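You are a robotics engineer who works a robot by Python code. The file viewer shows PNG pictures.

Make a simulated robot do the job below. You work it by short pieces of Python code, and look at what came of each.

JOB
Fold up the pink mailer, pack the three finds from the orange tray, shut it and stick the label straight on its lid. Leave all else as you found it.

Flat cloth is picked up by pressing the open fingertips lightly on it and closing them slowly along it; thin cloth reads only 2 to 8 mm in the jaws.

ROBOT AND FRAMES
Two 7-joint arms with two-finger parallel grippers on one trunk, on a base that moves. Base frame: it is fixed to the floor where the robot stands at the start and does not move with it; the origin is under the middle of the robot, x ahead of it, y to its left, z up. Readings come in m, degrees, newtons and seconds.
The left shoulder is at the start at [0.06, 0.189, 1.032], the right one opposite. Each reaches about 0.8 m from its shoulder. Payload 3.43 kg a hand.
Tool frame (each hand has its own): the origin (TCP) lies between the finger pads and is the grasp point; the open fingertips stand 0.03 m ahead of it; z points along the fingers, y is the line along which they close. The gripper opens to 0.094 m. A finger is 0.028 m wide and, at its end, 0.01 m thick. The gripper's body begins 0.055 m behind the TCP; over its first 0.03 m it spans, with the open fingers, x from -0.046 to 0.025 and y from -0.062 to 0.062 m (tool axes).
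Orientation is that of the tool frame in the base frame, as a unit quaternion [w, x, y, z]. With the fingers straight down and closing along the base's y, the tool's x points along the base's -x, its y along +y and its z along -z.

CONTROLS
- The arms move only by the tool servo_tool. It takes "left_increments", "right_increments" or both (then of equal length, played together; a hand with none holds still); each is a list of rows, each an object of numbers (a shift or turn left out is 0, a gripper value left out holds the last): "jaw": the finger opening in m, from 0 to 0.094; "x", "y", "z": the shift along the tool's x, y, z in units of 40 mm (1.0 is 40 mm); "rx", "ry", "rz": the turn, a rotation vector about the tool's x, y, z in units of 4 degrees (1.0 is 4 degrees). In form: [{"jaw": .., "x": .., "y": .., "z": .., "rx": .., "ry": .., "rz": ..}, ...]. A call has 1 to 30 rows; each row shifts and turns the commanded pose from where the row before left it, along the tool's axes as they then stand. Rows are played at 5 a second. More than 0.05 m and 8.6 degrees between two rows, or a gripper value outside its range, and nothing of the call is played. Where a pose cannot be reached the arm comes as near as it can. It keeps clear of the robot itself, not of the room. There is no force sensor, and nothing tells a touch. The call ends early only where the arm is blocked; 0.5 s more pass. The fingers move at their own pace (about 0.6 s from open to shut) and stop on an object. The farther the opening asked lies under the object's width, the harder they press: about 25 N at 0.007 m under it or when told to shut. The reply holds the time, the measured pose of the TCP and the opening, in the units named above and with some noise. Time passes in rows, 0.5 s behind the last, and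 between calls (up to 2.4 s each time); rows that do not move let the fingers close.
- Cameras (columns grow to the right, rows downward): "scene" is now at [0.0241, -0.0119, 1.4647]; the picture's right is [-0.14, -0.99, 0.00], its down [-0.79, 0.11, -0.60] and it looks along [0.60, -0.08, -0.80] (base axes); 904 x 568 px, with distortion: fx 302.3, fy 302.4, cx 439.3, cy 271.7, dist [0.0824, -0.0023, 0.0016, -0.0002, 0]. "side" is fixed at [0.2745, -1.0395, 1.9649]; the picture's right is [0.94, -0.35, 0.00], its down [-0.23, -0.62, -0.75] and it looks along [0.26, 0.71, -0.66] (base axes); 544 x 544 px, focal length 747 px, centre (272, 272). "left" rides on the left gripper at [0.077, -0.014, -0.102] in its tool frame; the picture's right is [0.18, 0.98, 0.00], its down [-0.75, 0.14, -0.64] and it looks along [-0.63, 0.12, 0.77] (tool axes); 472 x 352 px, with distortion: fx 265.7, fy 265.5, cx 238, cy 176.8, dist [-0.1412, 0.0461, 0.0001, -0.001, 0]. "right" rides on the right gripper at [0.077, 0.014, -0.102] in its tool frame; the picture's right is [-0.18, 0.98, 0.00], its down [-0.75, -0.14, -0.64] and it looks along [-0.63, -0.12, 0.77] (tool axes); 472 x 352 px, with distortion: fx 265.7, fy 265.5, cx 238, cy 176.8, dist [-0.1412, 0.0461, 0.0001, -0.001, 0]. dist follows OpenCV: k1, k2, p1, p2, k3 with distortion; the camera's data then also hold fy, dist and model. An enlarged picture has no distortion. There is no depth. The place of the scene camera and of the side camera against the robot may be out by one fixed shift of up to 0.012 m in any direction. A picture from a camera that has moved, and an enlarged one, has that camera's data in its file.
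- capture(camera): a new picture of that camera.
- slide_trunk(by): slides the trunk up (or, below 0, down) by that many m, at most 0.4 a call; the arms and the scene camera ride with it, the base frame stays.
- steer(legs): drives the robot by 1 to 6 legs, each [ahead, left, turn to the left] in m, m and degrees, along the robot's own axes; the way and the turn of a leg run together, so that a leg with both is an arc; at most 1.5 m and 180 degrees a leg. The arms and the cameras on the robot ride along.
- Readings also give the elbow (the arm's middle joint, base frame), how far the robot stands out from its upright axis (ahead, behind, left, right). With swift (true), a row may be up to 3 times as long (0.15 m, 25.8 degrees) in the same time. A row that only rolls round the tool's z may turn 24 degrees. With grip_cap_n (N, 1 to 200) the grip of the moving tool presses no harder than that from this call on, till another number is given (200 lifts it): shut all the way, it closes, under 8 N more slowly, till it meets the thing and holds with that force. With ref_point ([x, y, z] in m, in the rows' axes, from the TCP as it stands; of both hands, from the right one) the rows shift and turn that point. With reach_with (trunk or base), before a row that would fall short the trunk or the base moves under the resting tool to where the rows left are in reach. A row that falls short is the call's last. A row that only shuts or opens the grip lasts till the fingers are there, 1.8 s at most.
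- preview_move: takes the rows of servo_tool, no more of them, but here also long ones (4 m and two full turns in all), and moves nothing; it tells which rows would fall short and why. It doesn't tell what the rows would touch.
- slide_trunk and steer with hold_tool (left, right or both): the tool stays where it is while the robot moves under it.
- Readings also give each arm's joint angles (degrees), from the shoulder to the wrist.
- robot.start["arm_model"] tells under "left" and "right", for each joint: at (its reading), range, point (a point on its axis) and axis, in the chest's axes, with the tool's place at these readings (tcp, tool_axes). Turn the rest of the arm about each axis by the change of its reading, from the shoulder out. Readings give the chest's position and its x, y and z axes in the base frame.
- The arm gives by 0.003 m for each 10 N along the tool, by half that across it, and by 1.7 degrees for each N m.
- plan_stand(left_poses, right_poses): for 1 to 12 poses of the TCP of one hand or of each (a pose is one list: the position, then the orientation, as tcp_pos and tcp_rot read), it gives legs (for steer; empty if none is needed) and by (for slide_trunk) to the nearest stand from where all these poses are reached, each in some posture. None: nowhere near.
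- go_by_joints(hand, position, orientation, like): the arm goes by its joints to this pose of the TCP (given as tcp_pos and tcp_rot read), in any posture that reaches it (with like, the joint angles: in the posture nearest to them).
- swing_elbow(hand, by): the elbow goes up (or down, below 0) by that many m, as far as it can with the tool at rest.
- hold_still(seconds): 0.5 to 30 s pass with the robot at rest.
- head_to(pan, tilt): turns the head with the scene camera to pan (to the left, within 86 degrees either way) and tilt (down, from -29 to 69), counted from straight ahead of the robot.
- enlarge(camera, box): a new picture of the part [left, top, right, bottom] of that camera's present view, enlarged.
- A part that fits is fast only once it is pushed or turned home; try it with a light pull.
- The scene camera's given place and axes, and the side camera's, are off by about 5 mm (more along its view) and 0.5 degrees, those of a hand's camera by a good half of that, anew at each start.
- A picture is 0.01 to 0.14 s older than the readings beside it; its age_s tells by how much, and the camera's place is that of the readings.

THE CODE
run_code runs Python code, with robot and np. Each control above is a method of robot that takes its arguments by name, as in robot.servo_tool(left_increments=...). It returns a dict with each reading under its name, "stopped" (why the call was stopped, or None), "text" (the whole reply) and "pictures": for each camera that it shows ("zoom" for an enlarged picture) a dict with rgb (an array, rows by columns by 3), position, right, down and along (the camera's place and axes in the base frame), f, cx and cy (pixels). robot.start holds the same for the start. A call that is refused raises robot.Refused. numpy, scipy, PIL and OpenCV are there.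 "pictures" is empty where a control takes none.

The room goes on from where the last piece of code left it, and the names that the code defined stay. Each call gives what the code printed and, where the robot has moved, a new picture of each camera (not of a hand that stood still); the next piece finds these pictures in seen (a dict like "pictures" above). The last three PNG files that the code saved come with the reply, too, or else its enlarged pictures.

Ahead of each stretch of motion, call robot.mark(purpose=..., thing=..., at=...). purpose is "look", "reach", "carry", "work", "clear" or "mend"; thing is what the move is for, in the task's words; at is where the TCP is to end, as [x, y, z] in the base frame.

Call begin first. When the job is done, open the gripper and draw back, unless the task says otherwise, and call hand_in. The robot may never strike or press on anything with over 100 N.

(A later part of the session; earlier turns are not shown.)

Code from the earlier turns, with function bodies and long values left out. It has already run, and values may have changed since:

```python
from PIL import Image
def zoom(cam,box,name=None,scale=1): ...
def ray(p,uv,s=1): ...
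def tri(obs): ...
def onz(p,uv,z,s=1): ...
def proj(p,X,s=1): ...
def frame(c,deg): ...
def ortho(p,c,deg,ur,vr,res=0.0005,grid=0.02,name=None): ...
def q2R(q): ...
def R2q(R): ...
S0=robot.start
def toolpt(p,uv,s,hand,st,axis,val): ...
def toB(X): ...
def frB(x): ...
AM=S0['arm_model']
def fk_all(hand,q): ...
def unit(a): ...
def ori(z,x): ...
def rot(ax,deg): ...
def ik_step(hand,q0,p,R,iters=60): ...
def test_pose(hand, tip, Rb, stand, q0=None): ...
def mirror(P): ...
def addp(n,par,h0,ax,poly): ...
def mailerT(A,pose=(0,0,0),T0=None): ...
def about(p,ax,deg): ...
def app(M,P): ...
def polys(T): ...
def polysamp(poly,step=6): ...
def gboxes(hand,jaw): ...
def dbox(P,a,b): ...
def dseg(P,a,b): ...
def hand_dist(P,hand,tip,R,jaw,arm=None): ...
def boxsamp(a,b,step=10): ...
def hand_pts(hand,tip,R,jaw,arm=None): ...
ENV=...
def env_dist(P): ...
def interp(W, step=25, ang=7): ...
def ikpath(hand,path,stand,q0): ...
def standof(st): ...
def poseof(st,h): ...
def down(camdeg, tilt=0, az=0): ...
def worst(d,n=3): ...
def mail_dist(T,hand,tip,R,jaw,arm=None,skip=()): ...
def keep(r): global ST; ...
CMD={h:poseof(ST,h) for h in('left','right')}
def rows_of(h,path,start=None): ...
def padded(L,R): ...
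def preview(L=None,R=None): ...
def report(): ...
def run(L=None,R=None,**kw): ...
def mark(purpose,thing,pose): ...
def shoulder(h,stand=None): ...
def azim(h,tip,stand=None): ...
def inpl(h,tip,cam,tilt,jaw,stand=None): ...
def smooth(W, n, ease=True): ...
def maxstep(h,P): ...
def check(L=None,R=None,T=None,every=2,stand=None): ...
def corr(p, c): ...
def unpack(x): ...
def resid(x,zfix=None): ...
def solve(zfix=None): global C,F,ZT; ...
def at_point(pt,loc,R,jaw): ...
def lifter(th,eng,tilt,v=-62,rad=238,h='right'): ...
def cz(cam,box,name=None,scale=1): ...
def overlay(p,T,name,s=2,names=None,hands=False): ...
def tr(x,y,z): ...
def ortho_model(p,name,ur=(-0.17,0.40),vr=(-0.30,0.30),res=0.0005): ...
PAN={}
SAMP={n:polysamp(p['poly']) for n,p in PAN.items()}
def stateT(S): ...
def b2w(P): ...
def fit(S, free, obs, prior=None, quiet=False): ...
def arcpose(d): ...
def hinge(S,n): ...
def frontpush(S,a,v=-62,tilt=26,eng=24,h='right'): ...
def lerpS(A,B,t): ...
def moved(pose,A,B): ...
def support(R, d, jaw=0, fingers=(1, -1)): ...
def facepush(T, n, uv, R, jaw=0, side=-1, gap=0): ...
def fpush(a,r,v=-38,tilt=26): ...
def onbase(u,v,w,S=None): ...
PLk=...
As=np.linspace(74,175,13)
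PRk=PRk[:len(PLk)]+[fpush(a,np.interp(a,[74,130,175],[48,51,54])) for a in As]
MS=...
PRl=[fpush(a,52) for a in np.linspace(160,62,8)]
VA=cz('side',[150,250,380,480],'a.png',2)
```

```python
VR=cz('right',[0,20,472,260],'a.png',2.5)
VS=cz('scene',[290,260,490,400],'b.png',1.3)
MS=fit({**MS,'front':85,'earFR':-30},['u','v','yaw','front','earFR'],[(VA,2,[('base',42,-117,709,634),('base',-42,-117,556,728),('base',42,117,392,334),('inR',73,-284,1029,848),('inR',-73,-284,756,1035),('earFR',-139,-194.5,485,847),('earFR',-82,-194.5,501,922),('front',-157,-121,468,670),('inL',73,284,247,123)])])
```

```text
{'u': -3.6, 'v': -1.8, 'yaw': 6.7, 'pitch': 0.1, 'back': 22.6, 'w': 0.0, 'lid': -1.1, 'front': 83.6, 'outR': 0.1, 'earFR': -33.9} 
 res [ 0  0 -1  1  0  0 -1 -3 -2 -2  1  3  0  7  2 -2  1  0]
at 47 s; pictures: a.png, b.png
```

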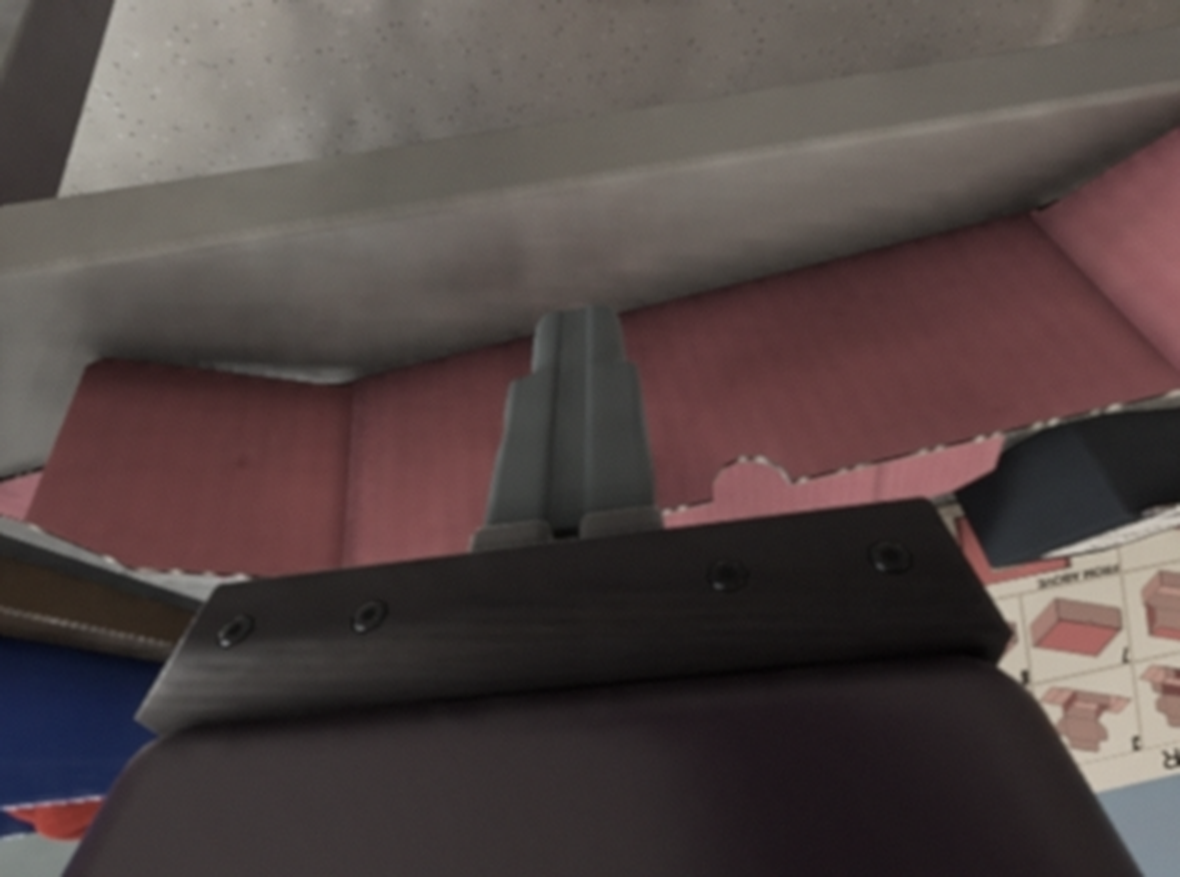

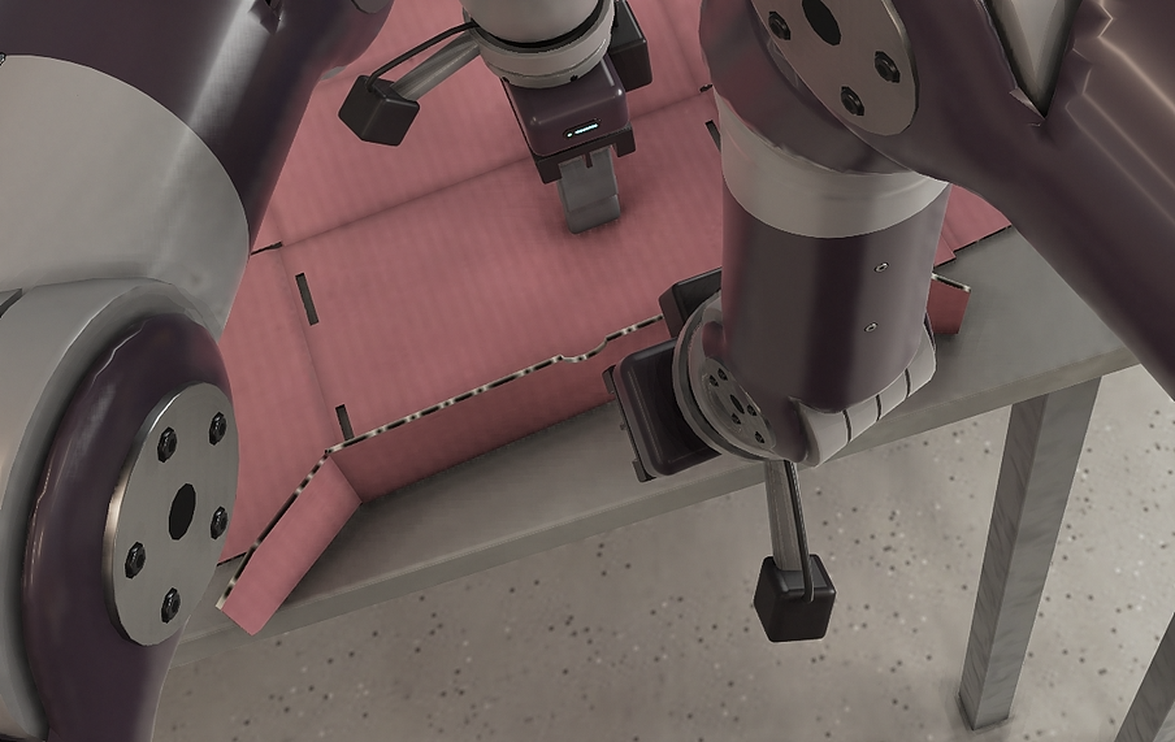

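```python
MS['earFL']=-38
def YR(S): return rot((0,0,1),S['yaw'])
def hookpose(S,th,eng=38,v=-160,tin=8,bias=0,lid=0):
    T=stateT({**S,'back':th,'lid':lid});R=YR(S)@down(180,tin,90)
    ue=304-24*(abs(v)-112)/68.5
    if th+lid<=90:
        c=app(T['wingR'],[[ue+2.5-bias,v,-1.3]])[0];return (c-R@np.array([14,0,-eng]),R,0)
    return facepush(T,'wingR',(ue-eng-14*np.sin(np.radians(th+lid-90)),v),R)
MF={**MS,'pitch':0}
ths=[22,40,60,80,100,120,140,152]
HL=(onbase(0,238,-4),YR(MF)@down(90),94)
for stand in [(-345,-20,420,7),(-355,-10,420,14),(-350,-20,480,10),(-335,-10,450,7)]:
    print(stand)
    (qL,e,armL),=ikpath('left',[HL],stand,ST['left_joint angles']);print(' holder',qL.round(0),round(e,1))
    P=[hookpose(MF,t) for t in ths]
    for (q,e,arm),p,t in zip(ikpath('right',P,stand,AM['right']['at']),P,ths):
        T=stateT({**MF,'back':t})
        print('  ',t,p[0].round(0),q.round(0),round(e,1),worst(mail_dist(T,'right',*p,arm),2),'|',worst(mail_dist(T,'left',*HL,armL,skip=('inL','spL','outL')),1))
```

```text
(-345, -20, 420, 7)
 holder [  5.  45.  43.  97.   0.  -5. -96.] 0.0
   22 [ 301. -122.   41.] [ 2. 86. -5. 49. 10. 49. -9.] 15.8 wingR/F+:-2 lid/F+:32 | earBL/f+:39
   40 [ 268. -126.   98.] [ 3. 73. -3. 62. 11. 49. -9.] 0.0 wingR/F+:-2 flap/body:20 | earBL/f+:38
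   60 [ 213. -132.  145.] [  3.  56.   2.  83.  12.  40. -12.] 0.0 wingR/F+:-2 flap/body:5 | earBL/f+:38
   80 [ 145. -140.  170.] [  3.  42.   6. 102.  15.  32. -16.] 0.0 wingR/F+:-2 flap/body:5 | earBL/F+:36
   100 [  80. -153.  169.] [  5.  33.  12. 116.  22.  22. -25.] 0.0 wingR/f-:-1 flap/body:11 | earBL/F+:30
   120 [  24. -160.  149.] [  5.  26.  22. 122.  38.  13. -42.] 0.0 wingR/f-:-1 flap/body:35 | wingL/bbox:11
   140 [ -21. -165.  111.] [  6.  13.  52. 111.  60.   9. -66.] 0.0 wingR/f-:-1 lid/f+:38 | wingL/bbox:13
   152 [ -40. -167.   82.] [  7.   6.  69. 102.  67.   9. -73.] 0.0 wingR/f-:-0 earFR/f+:32 | earBL/f+:29
(-355, -10, 420, 14)
 holder [ -5.  48.  40.  92.  -0.   1. -92.] 0.0
   22 [ 301. -122.   41.] [ 11.  91. -10.  47.  10.  54. -10.] 0.0 wingR/F+:-2 lid/F+:32 | earBL/f+:39
   40 [ 268. -126.   98.] [ 12.  72.  -6.  69.  11.  45. -12.] 0.0 wingR/F+:-2 flap/body:20 | earBL/f+:38
   60 [ 213. -132.  145.] [ 12.  56.  -2.  89.  13.  38. -15.] 0.0 wingR/F+:-2 flap/body:5 | earBL/f+:38
   80 [ 145. -140.  170.] [ 13.  42.   3. 107.  16.  30. -20.] 0.0 wingR/F+:-2 flap/body:5 | earBL/F+:36
   100 [  80. -153.  169.] [ 15.  34.   8. 120.  23.  21. -30.] 0.0 wingR/f-:-1 flap/body:11 | earBL/F+:30
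   120 [  24. -160.  149.] [ 17.  27.  20. 126.  42.  12. -51.] 0.0 wingR/f-:-1 flap/body:35 | wingL/bbox:11
   140 [ -21. -165.  111.] [ 19.  12.  53. 113.  64.   9. -75.] 0.1 wingR/f-:-1 lid/f+:38 | wingL/bbox:13
   152 [ -40. -167.   82.] [ 20.   5.  71. 103.  69.   8. -81.] 0.0 wingR/f-:-0 earFR/f+:32 | earBL/f+:29
(-350, -20, 480, 10)
 holder [  1.  58.  41.  85.   0.  -5. -95.] 0.0
   22 [ 301. -122.   41.] [  6. 103. -11.  34.  10.  54.  -8.] 11.4 wingR/F+:-2 lid/F+:32 | earBL/f+:39
   40 [ 268. -126.   98.] [  6.  83.  -6.  59.  11.  45. -11.] 0.0 wingR/F+:-2 flap/body:20 | earBL/f+:38
   60 [ 213. -132.  145.] [  6.  64.  -0.  83.  14.  34. -15.] 0.0 wingR/F+:-2 flap/body:5 | earBL/f+:38
   80 [ 145. -140.  170.] [  7.  51.   5. 102.  20.  24. -22.] 0.0 wingR/F+:-2 flap/body:5 | earBL/F+:36
   100 [  80. -153.  169.] [  8.  42.  13. 114.  34.  14. -39.] 0.0 wingR/f-:-1 flap/body:11 | earBL/F+:30
   120 [  24. -160.  149.] [  9.  28.  39. 109.  61.   9. -67.] 0.0 wingR/f-:-1 flap/body:35 | wingL/bbox:11
   140 [ -21. -165.  111.] [ 10.  15.  71.  94.  73.   8. -80.] 0.0 wingR/f-:-1 lid/f+:38 | wingL/bbox:13
   152 [ -40. -167.   82.] [ 11.  11.  85.  83.  78.   8. -86.] 0.0 wingR/f-:-0 earFR/f+:32 | earBL/f+:29
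(-335, -10, 450, 7)
 holder [  4.  50.  45.  93.   0.  -8. -94.] 0.0
   22 [ 301. -122.   41.] [  3.  98. -17.  49.  10.  51. -10.] 8.0 wingR/F+:-2 lid/F+:32 | earBL/f+:39
   40 [ 268. -126.   98.] [  4.  80. -12.  69.  12.  44. -12.] 0.0 wingR/F+:-2 flap/body:20 | earBL/f+:38
   60 [ 213. -132.  145.] [  4.  63.  -7.  91.  14.  35. -15.] 0.0 wingR/F+:-2 flap/body:5 | earBL/f+:38
   80 [ 145. -140.  170.] [  5.  49.  -2. 109.  19.  26. -21.] 0.0 wingR/F+:-2 flap/body:5 | earBL/F+:36
   100 [  80. -153.  169.] [  6.  41.   4. 122.  30.  16. -35.] 0.0 wingR/f-:-1 flap/body:11 | earBL/F+:30
   120 [  24. -160.  149.] [  7.  30.  26. 121.  60.   9. -67.] 0.0 wingR/f-:-1 flap/body:35 | wingL/bbox:11
   140 [ -21. -165.  111.] [  9.  13.  62. 104.  76.   8. -84.] 0.0 wingR/f-:-1 lid/f+:38 | wingL/bbox:13
   152 [ -40. -167.   82.] [ 10.   8.  78.  94.  80.   8. -89.] 0.0 wingR/f-:-0 earFR/f+:32 | earBL/f+:29
at 47 s; pictures: none, as the robot has not moved
```

```python
def legto(u,v,hd):
    s=standof(ST);d=rot((0,0,1),-s[3])@np.array([u-s[0],v-s[1],0])/1000;th=np.radians(hd-s[3])
    if abs(th)>1e-4:
        A=np.array([[np.sin(th),-(1-np.cos(th))],[1-np.cos(th),np.sin(th)]])/th;d=np.linalg.solve(A,d[:2])
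    return [round(float(d[0]),4),round(float(d[1]),4),round(float(np.degrees(th)),2)]
def resync():
    for h in('left','right'):
        t,R,j=poseof(ST,h);CMD[h]=(t,R,CMD[h][2])
lg=legto(-343,-3,13);print(lg)
mark('reach','pink mailer: lid wing, to raise the back wall',hookpose(MF,22))
keep(robot.slide_trunk(by=0.09));print(poseof(ST,'left')[0],poseof(ST,'right')[0])
if poseof(ST,'left')[0][2]>75:
    keep(robot.steer(legs=[lg]));resync();report()
```

```text
[0.1439, -0.0058, 23.65]
[ 45.836  -33.8365  84.1001] [-114.1399  -53.4826  130.9439]
left tip [154.5 179.1  86.1] err [0. 0. 0.] rot [0. 0. 0.] jaw 32.4 q [-14.8, 56.9, 17.7, 69.5, 0.2, 35.9, -58.2]
right tip [ 17.6  95.7 130.9] err [0. 0. 0.] rot [0. 0. 0.] jaw 0.1 q [-33.6, 20.5, 44.3, 110.6, 1.7, -21.4, 14.7]
t 55.8 stand [-342.3   -1.3  424.7   12.9] stopped None
at 56 s; pictures: scene, right, left, side
```

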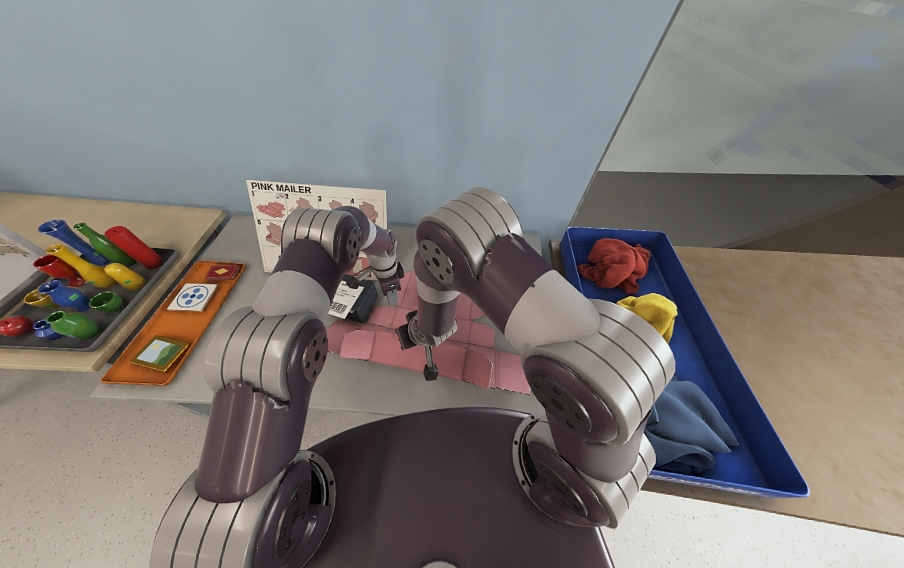

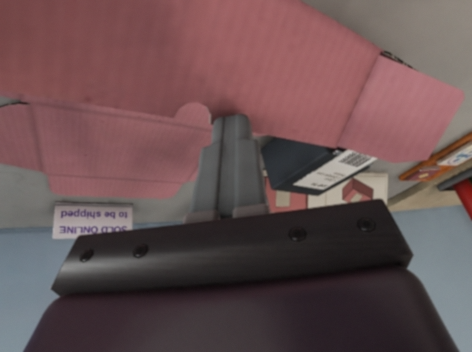

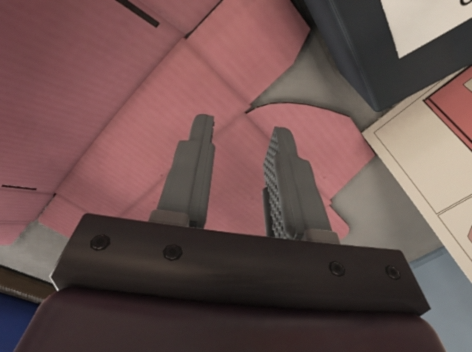

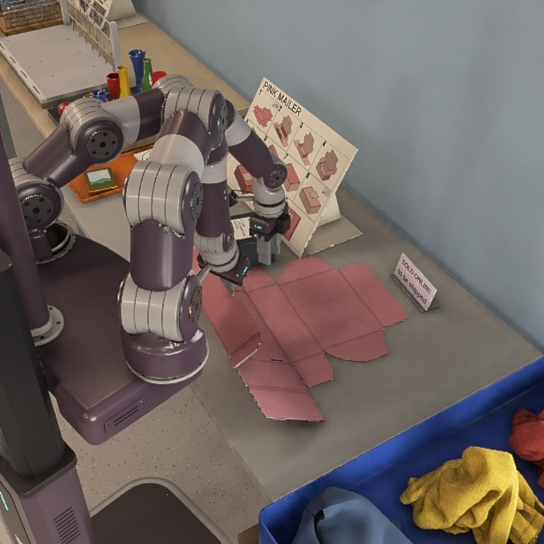

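```python
VA=cz('side',[185,225,425,445],'a.png',2)
VS=cz('scene',[320,250,550,410],'b.png',1.5)
```

```text
at 56 s; pictures: a.png, b.png
```

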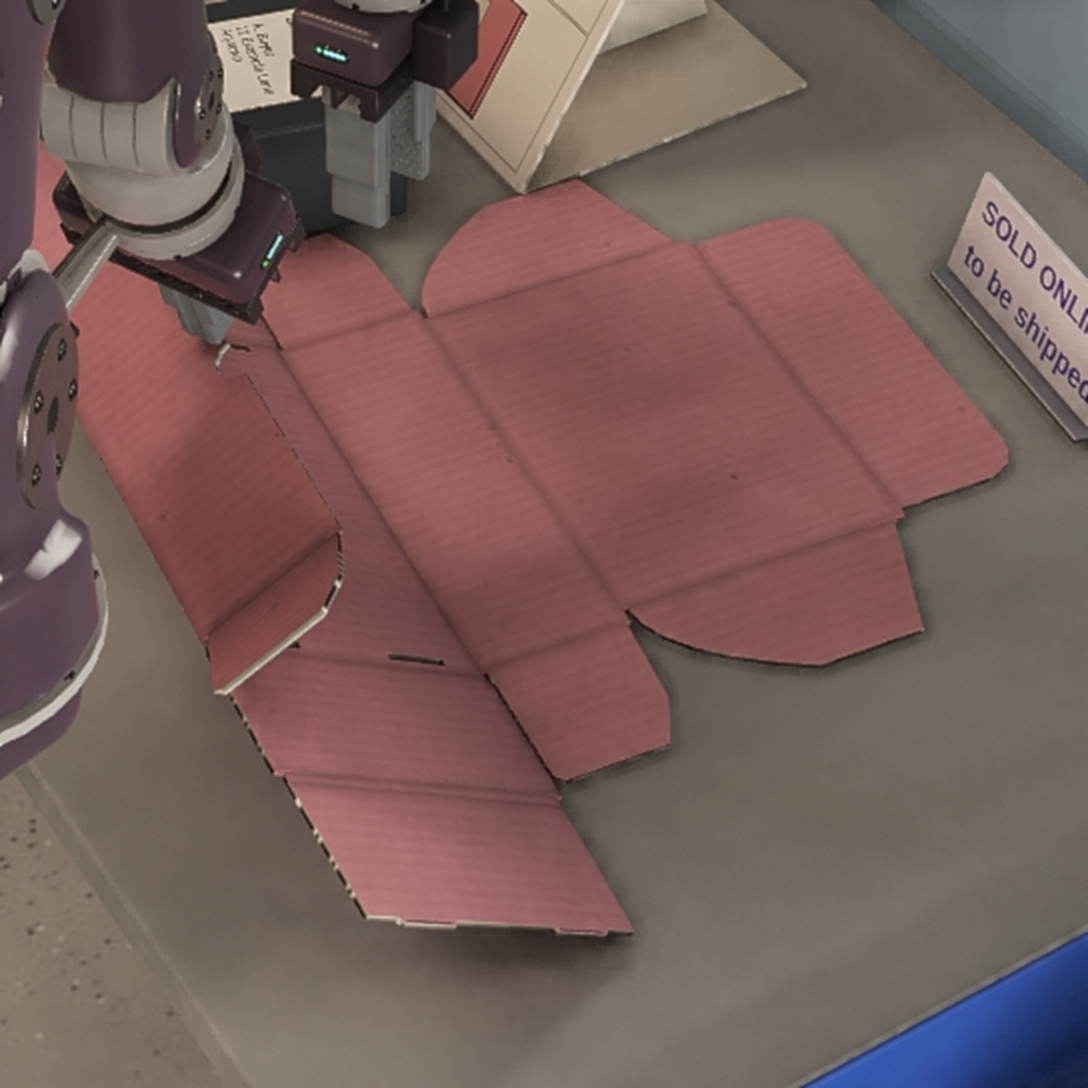

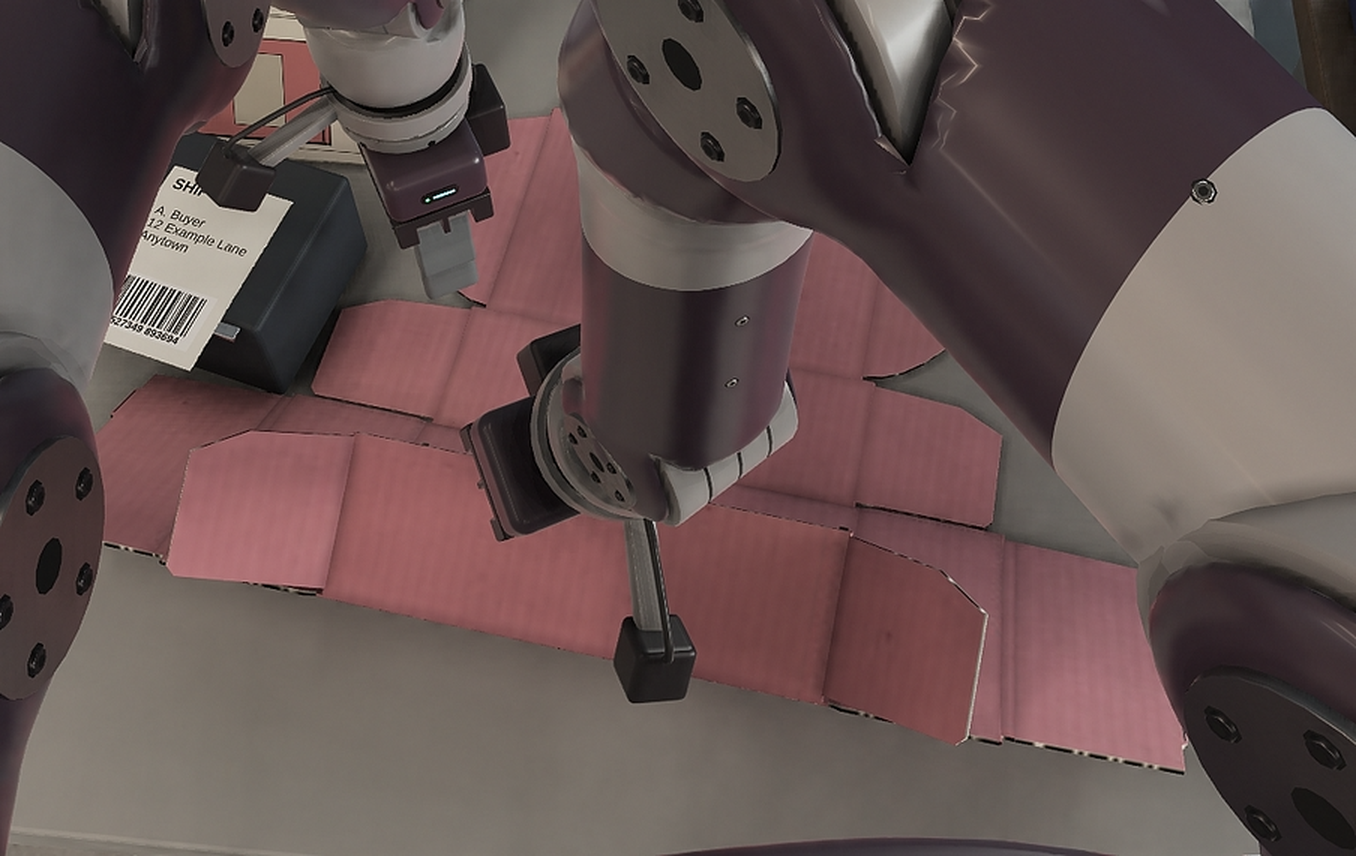

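```python
MS=fit({**MS,'pitch':30,'back':30,'yaw':-3,'v':40},['u','v','yaw','pitch','back','front','earFR','earFL'],[(VA,2,[('lid',311,-112,905,515),('lid',311,112,692,242),('wingR',280,-180.5,922,630),('wingR',224,-180.5,822,663),('wingL',280,180.5,577,180),
('earBR',139,-194.5,669,744),('base',42,-117,416,659),('inR',73,-284,635,932),('inR',-73,-284,367,915),('earFR',-139,-194.5,324,612),('earFR',-82,-194.5,221,692),('front',-157,-121,337,532)]),
(VS,1.5,[('front',-157,-121,852,535),('front',-157,121,357,432),('earFL',-139,194.5,189,450),('earFL',-82,194.5,167,573),('earFR',-139,-194.5,986,613),('inR',-73,-284,1184,772),('earBR',139,-194.5,1001,435),('earBL',139,194.5,343,308),('inL',73,284,155,375)])])
T=stateT(MS);tip,R,j=poseof(ST,'right');print(app(np.linalg.inv(T['front']),[tip]),mail_dist(T,'right',tip,R,0))
a=S0['pictures']['side']['rgb'].astype(int);b=ST['pictures']['side']['rgb'].astype(int) if 'side' in ST['pictures'] else seen['side']['rgb'].astype(int)
Image.fromarray(np.concatenate([a[180:290,200:380],b[180:290,200:380]],0).astype(np.uint8)).resize((900,1100),Image.LANCZOS).save('a.png')
for n in('inL','earBL','wingL'): print(n,polys(T)[n].round(0).tolist())
```

```text
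{'u': 1.7, 'v': 70.4, 'yaw': -7.2, 'pitch': 32.8, 'back': 34.2, 'w': 0.0, 'lid': -1.1, 'front': 116.9, 'outR': 0.1, 'earFR': -33.9, 'earFL': -36.9} 
 res [ 1 -1 -2 -2  2 -1 -3  4  3  0  1  3  2  5 -1  4  4  0  1  1 -4  4 10  2 -2 -3 -4 -2  2 -1 -4  1 -4  1 -2 -2 -2  5 -2  3 -1  0]
[[-159.2223   27.0233   -3.8545]] {'base/f+': np.float64(59.93151687207608), 'front/f-': np.float64(0.3459057888138316), 'back/f-': np.float64(141.63463446318823), 'lid/f-': np.float64(183.7386234674435), 'flap/f-': np.float64(311.0225531569287), 'earFL/f+': np.float64(80.02266531883427), 'earBL/f+': np.float64(170.68898919920377), 'wingL/f-': np.float64(204.15861827340498), 'outL/f+': np.float64(112.66640734111569), 'spL/f+': np.float64(178.2803452909288), 'inL/f+': np.float64(184.0947450268148), 'earFR/body': np.float64(90.59661178050128), 'earBR/f-': np.float64(195.09069052511845), 'wingR/f-': np.float64(229.18409495076392), 'outR/cam': np.float64(126.18843178081669), 'spR/cam': np.float64(174.81880523709847), 'inR/cam': np.float64(179.6573384656137)}
inL [[-24.0, 283.0, 86.0], [-11.0, 358.0, 84.0], [3.0, 357.0, 75.0], [4.0, 360.0, 75.0], [28.0, 357.0, 59.0], [27.0, 353.0, 59.0], [72.0, 348.0, 30.0], [73.0, 351.0, 30.0], [97.0, 348.0, 14.0], [97.0, 345.0, 14.0], [111.0, 343.0, 5.0], [104.0, 267.0, 3.0]]
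earBL [[98.0, 180.0, 1.0], [107.0, 253.0, 1.0], [164.0, 246.0, 3.0], [174.0, 219.0, 3.0], [171.0, 171.0, 3.0]]
wingL [[173.0, 162.0, 3.0], [178.0, 176.0, 3.0], [188.0, 190.0, 3.0], [205.0, 203.0, 3.0], [226.0, 213.0, 4.0], [246.0, 221.0, 4.0], [302.0, 214.0, 4.0], [317.0, 143.0, 4.0]]
at 56 s; pictures: a.png
```

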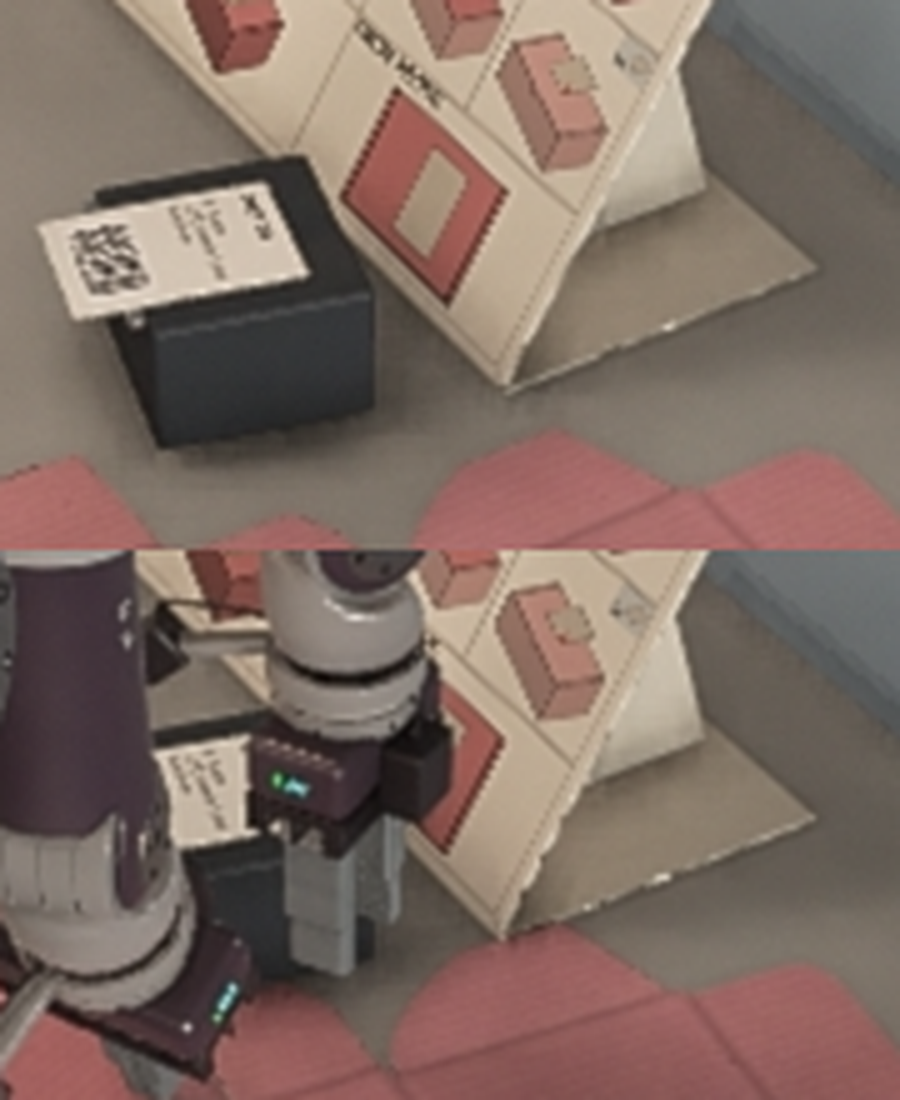

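```python
ENV['printer']=((105,262,0),(235,385,83));ENV['printer2']=((160,245,0),(215,300,83));ENV['label']=((76,295,80),(200,375,85))
tip,R,j=CMD['right'];h0,hax=hinge(MS,'front')
T=stateT(MS);cpt=app(T['front'],[[-156,27,-1.35]])[0];off=tip-cpt
PRm=[]
for i,d in enumerate(np.linspace(-5,-43,8)):
    c=app(about(h0,hax,d),[cpt-T['front'][:3,0]*-(i+1)*0.8])[0];PRm.append((c+off,R,0))
print([p[0].round(0) for p in PRm])
PLm=smooth([CMD['left'],(np.array([130,195,170.]),down(105),50),(np.array([40,250,225.]),down(100),80),(np.array([-50,265,225.]),down(97),94)],14)
Ts=[stateT({**MS,'front':max(82,117+d)}) for d in np.r_[np.linspace(-5,-43,8),[-43]*6]]
check(PLm,PRm,Ts,2);preview(PLm,PRm);
```

```text
[array([ 13.,  96., 136.]), array([  8.,  97., 141.]), array([  3.,  98., 146.]), array([ -3.,  98., 149.]), array([ -9.,  99., 153.]), array([-16., 100., 155.]), array([-22., 101., 157.]), array([-29., 101., 159.])]
left maxstep (np.float64(37.1), np.float64(4.5))
right maxstep (np.float64(7.2), np.float64(0.0))
 0 | L [-15  56  17  71   0  36 -60] e0 printer2:42 front/body:85 earFL/body:87 | R [-34  20  44 112   2 -21  15] e0 table:129 front/f-:0 base/f+:62 | hh elb:89
 2 | L [-14  52  15  76   0  37 -65] e0 printer2:56 front/F-:95 earFL/F-:97 | R [-36  18  43 114   5 -21  14] e0 table:138 front/f-:-1 base/f+:64 | hh elb:95
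 4 | L [-13  44  14  84   0  38 -74] e0 easel:85 front/f-:91 earFL/f-:92 | R [-38  16  43 116   7 -21  14] e0 table:146 front/f-:-2 base/f+:65 | hh elb:103
 6 | L [ -9  34  14  96   0  37 -81] e0 easel:120 front/f-:76 earFL/f-:78 | R [-41  15  42 118  10 -22  13] e0 table:150 front/f-:-1 base/f+:66 | hh body:106
 8 | L [ -4  24  15 108   0  32 -89] e0 label:142 earFL/f-:61 front/f-:77 | R [-42  15  42 119  11 -22  13] e0 table:152 front/f-:3 base/f-:66 | hh F-:106
10 | L [ -1  18  17 118   0  27 -93] e0 label:145 earFL/f-:65 front/f-:96 | R [-42  15  42 120  11 -22  13] e0 table:152 front/f-:3 base/f-:66 | hh F-:107
12 | L [  1  14  19 123   0  24 -96] e0 label:154 earFL/f+:73 front/f+:93 | R [-42  15  41 120  11 -22  13] e0 table:152 front/f-:3 base/f-:66 | hh bbox:102
13 | L [  1  13  19 125   0  23 -97] e0 label:157 earFL/f+:69 front/f+:93 | R [-42  15  41 120  11 -22  13] e0 table:152 front/f-:3 base/f-:66 | hh bbox:102
PREVIEW every row is in reach
at 56 s; pictures: scene, side
```

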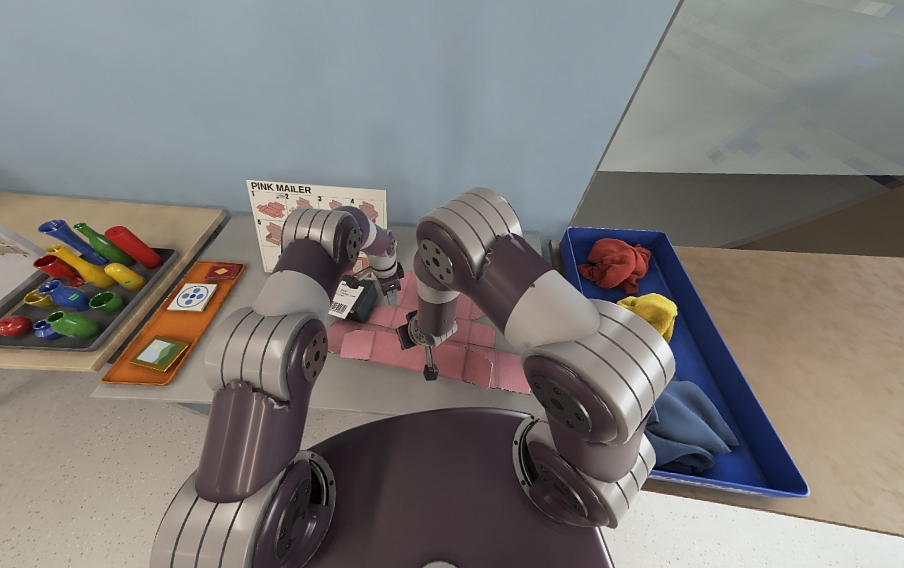

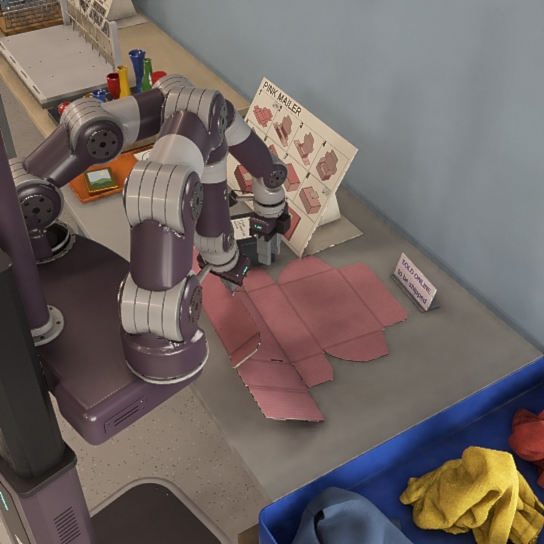

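```python
PRm2=PRm+interp([PRm[-1],(PRm[-1][0]+[-14,2,4],R,0,6),(PRm[-1][0]+[-22,-6,28],R,0,10)])
mark('mend','pink mailer: ease off the front wall after sliding the blank',PRm2[-1])
run(PLm,PRm2)
VA=cz('side',[185,225,425,445],'a.png',2)
VS=cz('scene',[320,250,550,410],'b.png',1.5)
```

```text
left tip [-49.5 263.9 226.1] err [ 0.5 -1.1  1.1] rot [-0.1  0.1  0. ] jaw 92.3 q [1.0, 6.9, 28.8, 119.0, 0.2, 25.2, -97.1]
right tip [-50.8  97.9 180.6] err [-0.2  2.4 -6. ] rot [0.1 0.  0. ] jaw 0.1 q [-46.0, 8.6, 41.4, 123.8, 17.6, -20.1, 10.9]
t 59.7 stand [-343.7   -1.5  424.5   12.9] stopped None
at 60 s; pictures: scene, right, left, side, a.png, b.png
```

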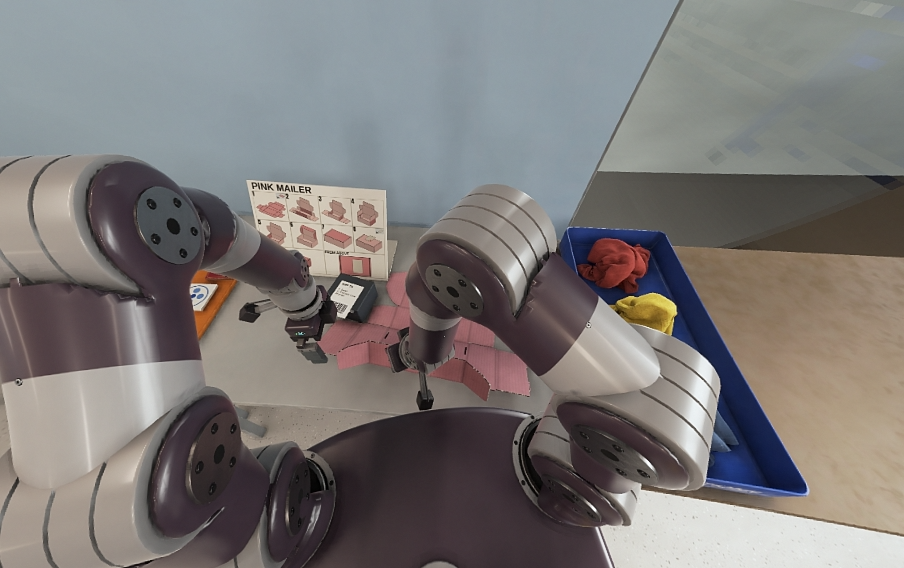

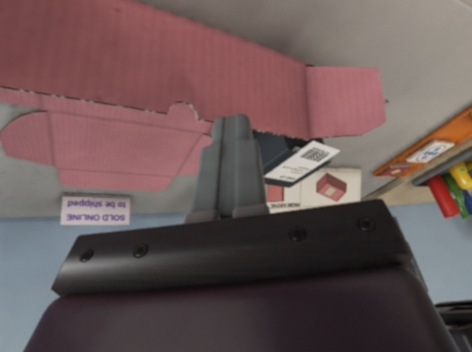

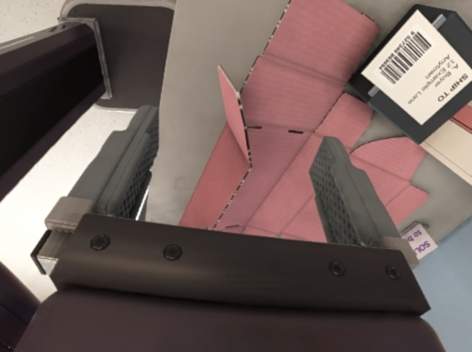

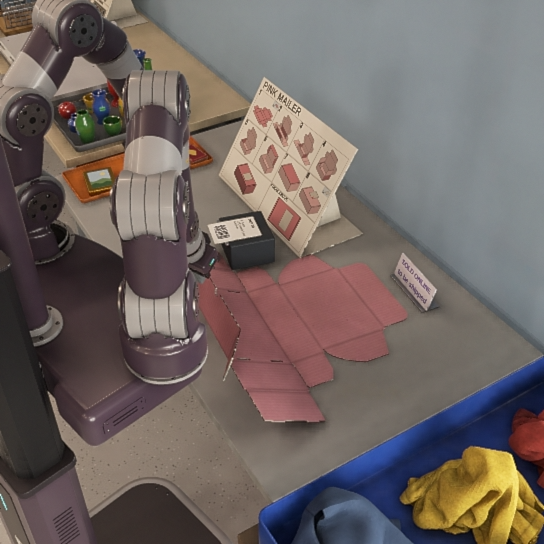

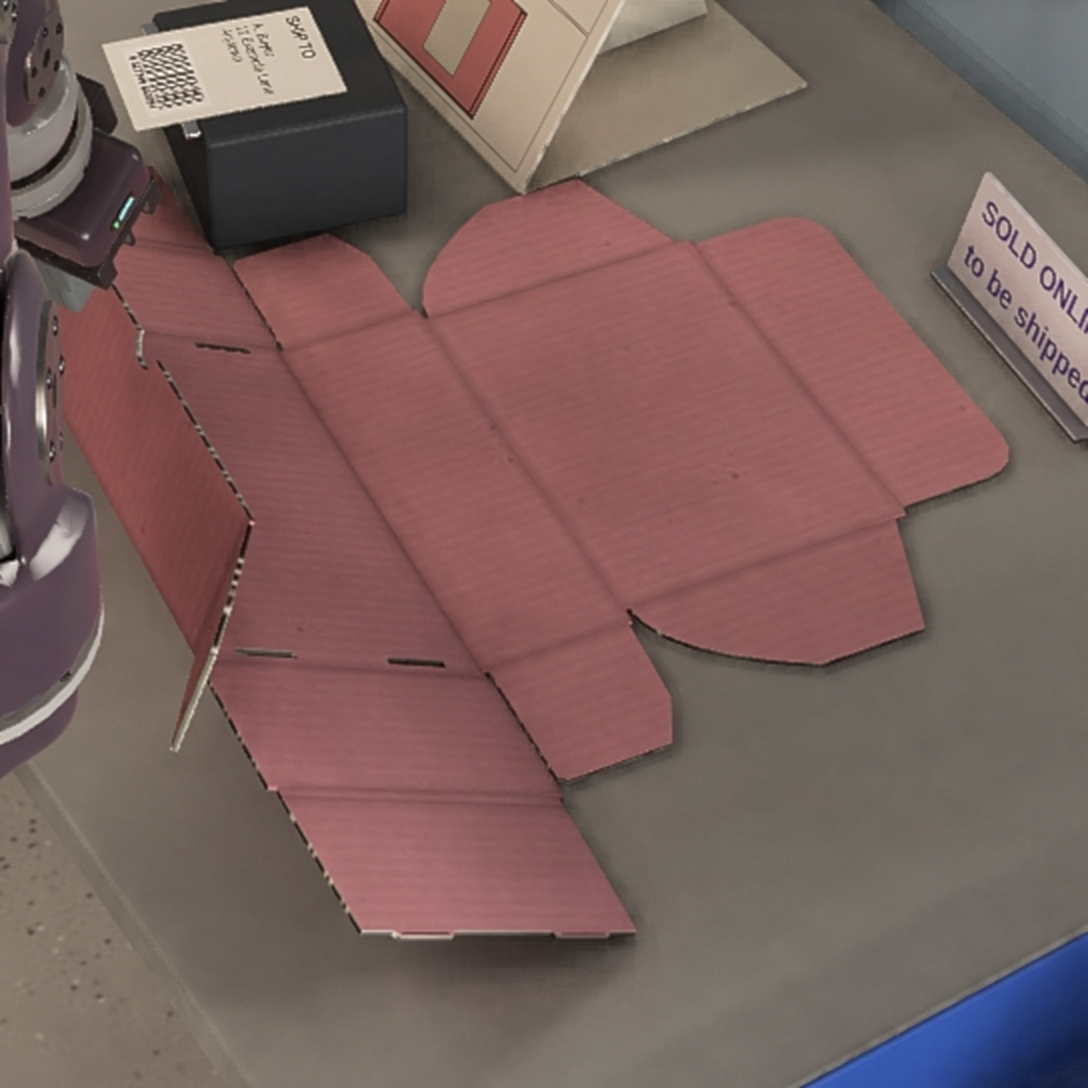

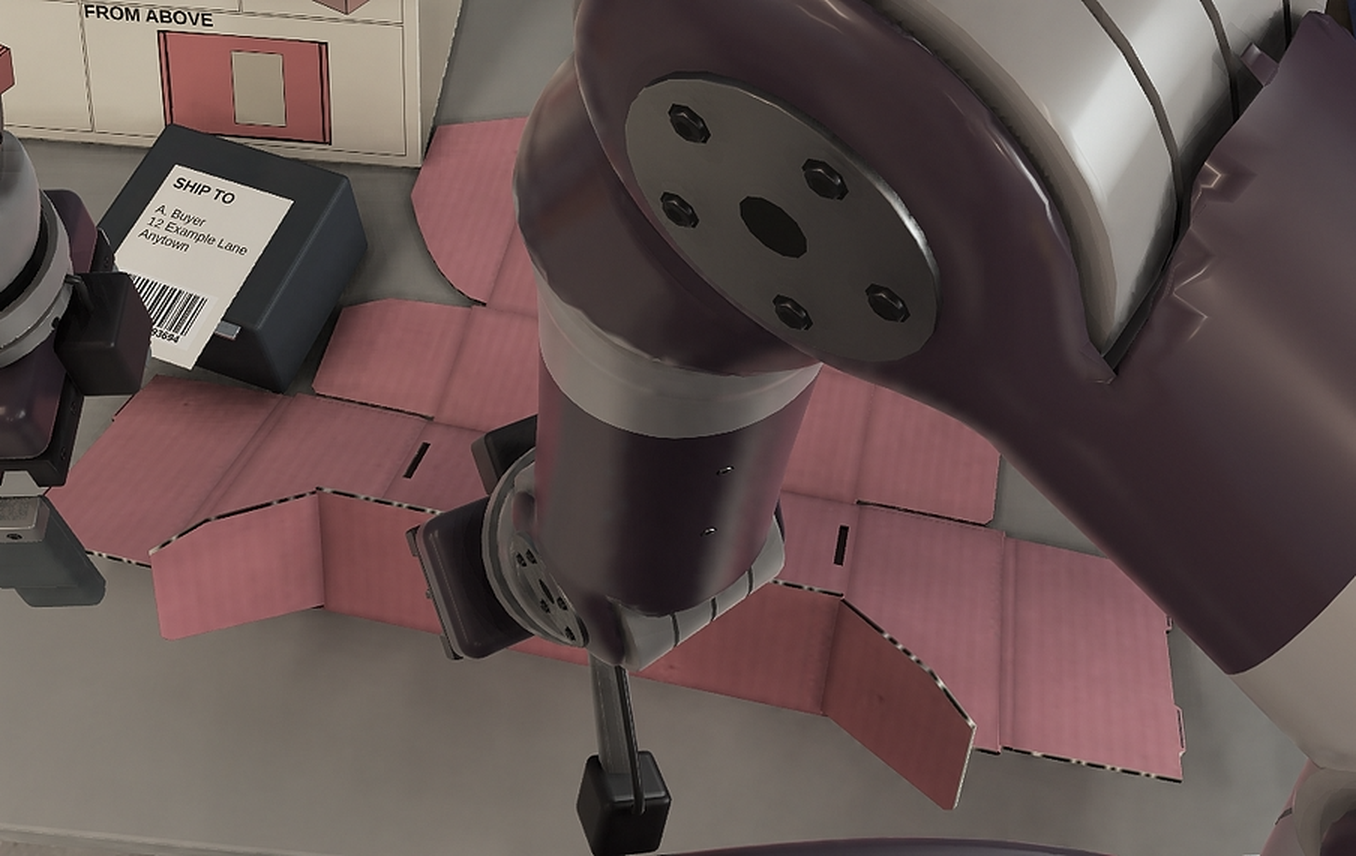

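```python
MS=fit({**MS,'pitch':30,'back':30,'front':82,'lid':0},['u','v','yaw','pitch','back','front','earFR','earFL'],[(VA,2,[('lid',311,-112,906,515),('lid',311,112,692,242),('wingR',280,-180.5,924,629),('wingR',224,-180.5,823,662),('wingL',280,180.5,577,180),
('earBR',139,-194.5,672,742),('base',42,-117,416,663),('base',-42,-117,265,653),('base',42,117,222,348),('inR',73,-284,637,932),('inR',-73,-284,360,932),('earFR',-139,-194.5,214,651),('earFR',-82,-194.5,175,749),('front',-157,-121,251,521)]),
(VS,1.5,[('front',-157,-121,842,597),('front',-157,121,318,489),('earFL',-139,194.5,151,551),('earFL',-82,194.5,163,638),('earFR',-139,-194.5,975,724),('inR',-73,-284,1183,780),('earBL',139,194.5,343,308),('inL',73,284,155,376),('base',42,117,417,460),('base',42,-117,841,545)])])
def pinchfront(S,v,depth,jaw,cam=-1,lean=0):
    M=stateT(S)['front'];R=ori(M[:3,0],cam*M[:3,1]);R=rot(M[:3,2],lean)@R
    return (app(M,[[-157+depth,v,0]])[0],R,jaw)
G0=pinchfront(MS,-25,45,40);Gup=pinchfront(MS,-25,-25,44);print(G0[0],G0[1])
MG={**MS,'u':-28,'v':0,'yaw':7,'pitch':0,'back':23}
MID={**MS,'u':-18,'v':25,'yaw':-4,'pitch':14,'back':26}
PRn=smooth([CMD['right'],inpl('right',(-35,75,195),215,8,20),inpl('right',(-18,55,190),245,-12,40),Gup],16)
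PRo=interp([Gup,(*G0,12)])
SS=[lerpS(MS,MID,t) for t in (0.1,0.3,0.55,0.8,1)]+[lerpS(MID,MG,t) for t in (0.2,0.4,0.6,0.78,0.92,1)]
PRp=[pinchfront(S,-25,45,0) for S in SS]
check(None,PRn+PRo+PRp,[stateT(MS)]*len(PRn+PRo)+[stateT(S) for S in SS],2);preview(None,PRn+PRo+PRp)
for S in SS:
    T=stateT(S);print(worst({k:v for k,v in env_dist(np.concatenate([app(T[n],SAMP[n]) for n in PAN])).items() if k!='table'},3))
```

```text
{'u': 2.0, 'v': 69.7, 'yaw': -7.0, 'pitch': 29.8, 'back': 30.5, 'w': 0.0, 'lid': 0.0, 'front': 81.6, 'outR': 0.1, 'earFR': -32.9, 'earFL': -33.7} 
 res [ 1 -1 -2 -3  1  0 -2  5  3  0  0  6  1  4  3  2  3  4  0  5  5 -2  2  4 -1  8  6 -1 -1 -3 -5 -4 -4  0 -4  1 -3  3 -3 -1 -1  3  0 -1 -3  2 -2  4]
[-47.2838  50.5936 110.6733] [[-0.1225 -0.9239 -0.3625]
 [-0.9925  0.1141  0.0448]
 [ 0.      0.3652 -0.9309]]
right maxstep (np.float64(19.4), np.float64(8.0))
 0 | L earFL/f+:78 front/f+:97 | R [-44   8  39 125  17 -16   9] e0 table:181 front/f-:38 earFL/f+:100 | hh bbox:99
 2 | L earFL/f+:78 front/f+:97 | R [-41  11  32 125  19  -7   2] e0 table:186 front/f-:38 earFL/f+:104 | hh bbox:98
 4 | L earFL/f+:78 front/f+:97 | R [-37  33  -6 139   0   5  15] e0 table:192 front/f-:40 earFR/f-:107 | hh bbox:96
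 6 | L earFL/f+:78 front/f+:97 | R [-33  33   0 128   5  19  -5] e0 table:193 front/f-:41 earFR/f-:99 | hh bbox:100
 8 | L earFL/f+:78 front/f+:97 | R [-32  37   0 120   2  32 -16] e0 table:188 front/f+:38 earFR/f-:98 | hh bbox:99
10 | L earFL/f+:78 front/f+:97 | R [-29  38   1 117   8  36 -35] e0 table:180 front/f+:36 earFR/f-:95 | hh bbox:110
12 | L earFL/f+:78 front/f+:97 | R [-24  40   2 116  16  38 -54] e0 table:172 front/f+:35 earFR/f-:91 | hh bbox:125
14 | L earFL/f+:78 front/f+:97 | R [-22  41   3 115  21  39 -65] e0 table:166 front/f+:34 earFR/f-:90 | hh bbox:133
16 | L earFL/f+:78 front/f+:97 | R [-22  43   3 115  23  38 -69] e0 table:153 front/f+:25 earFR/f+:86 | hh bbox:136
18 | L earFL/f+:78 front/f+:97 | R [-23  45   5 114  26  35 -71] e0 table:132 front/f-:21 base/f-:70 | hh bbox:138
20 | L earFL/f+:78 front/f+:97 | R [-24  47   7 114  29  31 -74] e0 table:110 front/f+:20 base/f-:47 | hh bbox:145
22 | L earFL/f+:85 front/f+:103 | R [-25  48   9 115  32  26 -77] e0 table:104 front/f-:-0 base/f+:32 | hh bbox:144
24 | L earFL/f-:98 front/f-:126 | R [-28  42  19 119  47  13 -91] e0 table:88 front/F-:-0 base/f+:32 | hh bbox:152
26 | L earFL/f-:122 front/f-:145 | R [ -32   22   54  106   66    5 -107] e0 table:71 front/F-:-0 base/f+:33 | hh elb:165
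28 | L earFL/f-:147 front/f-:164 | R [ -35    7   77   95   65    0 -107] e0 table:57 front/F+:-0 base/f+:32 | hh bbox:183
30 | L earFL/f-:176 front/f-:187 | R [-38  -1  92  90  40  -6 -83] e0 table:41 front/f-:-0 base/f+:32 | hh bbox:207
32 | L earFL/f-:193 front/f-:202 | R [-40   9  85  97  21 -17 -65] e0 table:32 front/F-:-0 base/f+:32 | hh elb:192
PREVIEW right hand would fall short: row 17 (row 17: the arm would meet the robot's body; short by 0.005 m and 1.0 degrees; the last pose is in reach with the trunk moved by 0.05 m; with reach_with the robot looks for a place from which the rows are in reach)
printer:-2 printer2:3 easel:5
printer:6 printer2:11 easel:12
printer:14 easel:20 printer2:23
printer:23 easel:28 printer2:35
printer:30 easel:34 printer2:45
easel:30 printer:42 printer2:51
easel:31 printer2:48 printer:52
easel:37 printer2:43 printer:52
printer2:39 easel:46 printer:53
printer2:35 printer:52 easel:52
printer2:34 printer:51 easel:56
at 60 s; pictures: scene, side
```

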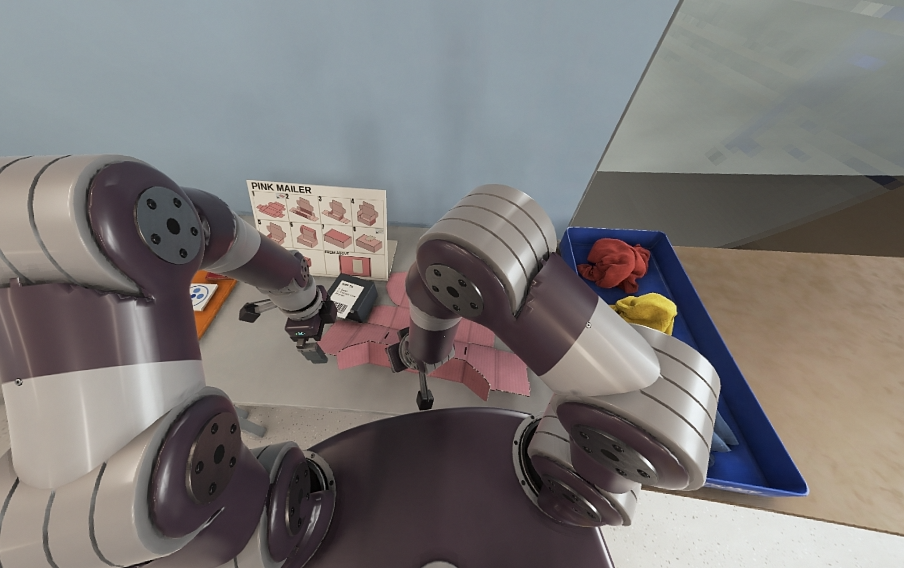

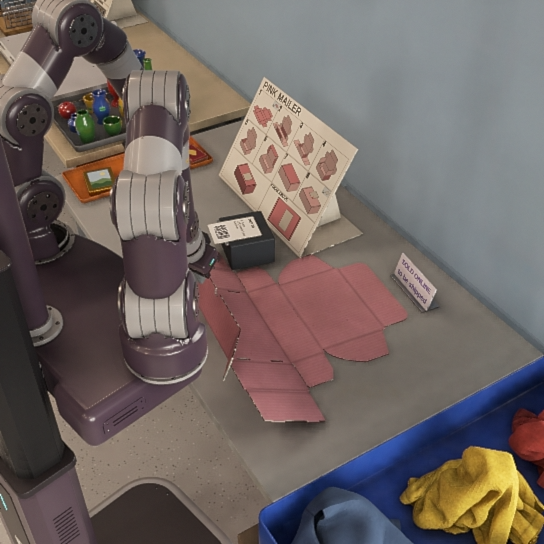

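```python
MG={**MS,'u':-16,'v':0,'yaw':7,'pitch':0,'back':23,'front':98}
MID={**MS,'u':-14,'v':25,'yaw':-4,'pitch':14,'back':26,'front':89}
SS=[lerpS(MS,MID,t) for t in (0.1,0.3,0.55,0.8,1)]+[lerpS(MID,MG,t) for t in (0.2,0.4,0.6,0.78,0.92,1)]
PRp=[pinchfront(S,-25,45,0) for S in SS]
check(None,PRn+PRo+PRp,[stateT(MS)]*len(PRn+PRo)+[stateT(S) for S in SS],4);preview(None,PRn+PRo+PRp);
```

```text
right maxstep (np.float64(17.8), np.float64(8.0))
 0 | L earFL/f+:78 front/f+:97 | R [-44   8  39 125  17 -16   9] e0 table:181 front/f-:38 earFL/f+:100 | hh bbox:99
 4 | L earFL/f+:78 front/f+:97 | R [-37  33  -6 139   0   5  15] e0 table:192 front/f-:40 earFR/f-:107 | hh bbox:96
 8 | L earFL/f+:78 front/f+:97 | R [-32  37   0 120   2  32 -16] e0 table:188 front/f+:38 earFR/f-:98 | hh bbox:99
12 | L earFL/f+:78 front/f+:97 | R [-24  40   2 116  16  38 -54] e0 table:172 front/f+:35 earFR/f-:91 | hh bbox:125
16 | L earFL/f+:78 front/f+:97 | R [-22  43   3 115  23  38 -69] e0 table:153 front/f+:25 earFR/f+:86 | hh bbox:136
20 | L earFL/f+:78 front/f+:97 | R [-24  47   7 114  29  31 -74] e0 table:110 front/f+:20 base/f-:47 | hh bbox:145
24 | L earFL/f-:99 front/f-:130 | R [-25  46  15 118  41  18 -87] e0 table:87 front/F+:-0 base/f+:33 | hh bbox:156
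28 | L earFL/f-:142 front/f-:167 | R [ -26   32   46  107   59    8 -111] e0 table:55 front/f-:-0 base/f-:32 | hh elb:180
32 | L earFL/f-:179 front/f-:198 | R [ -24   22   67   94   51    5 -111] e0 table:32 front/f-:-0 base/f-:31 | hh bbox:201
PREVIEW every row is in reach
at 60 s; pictures: scene, side
```

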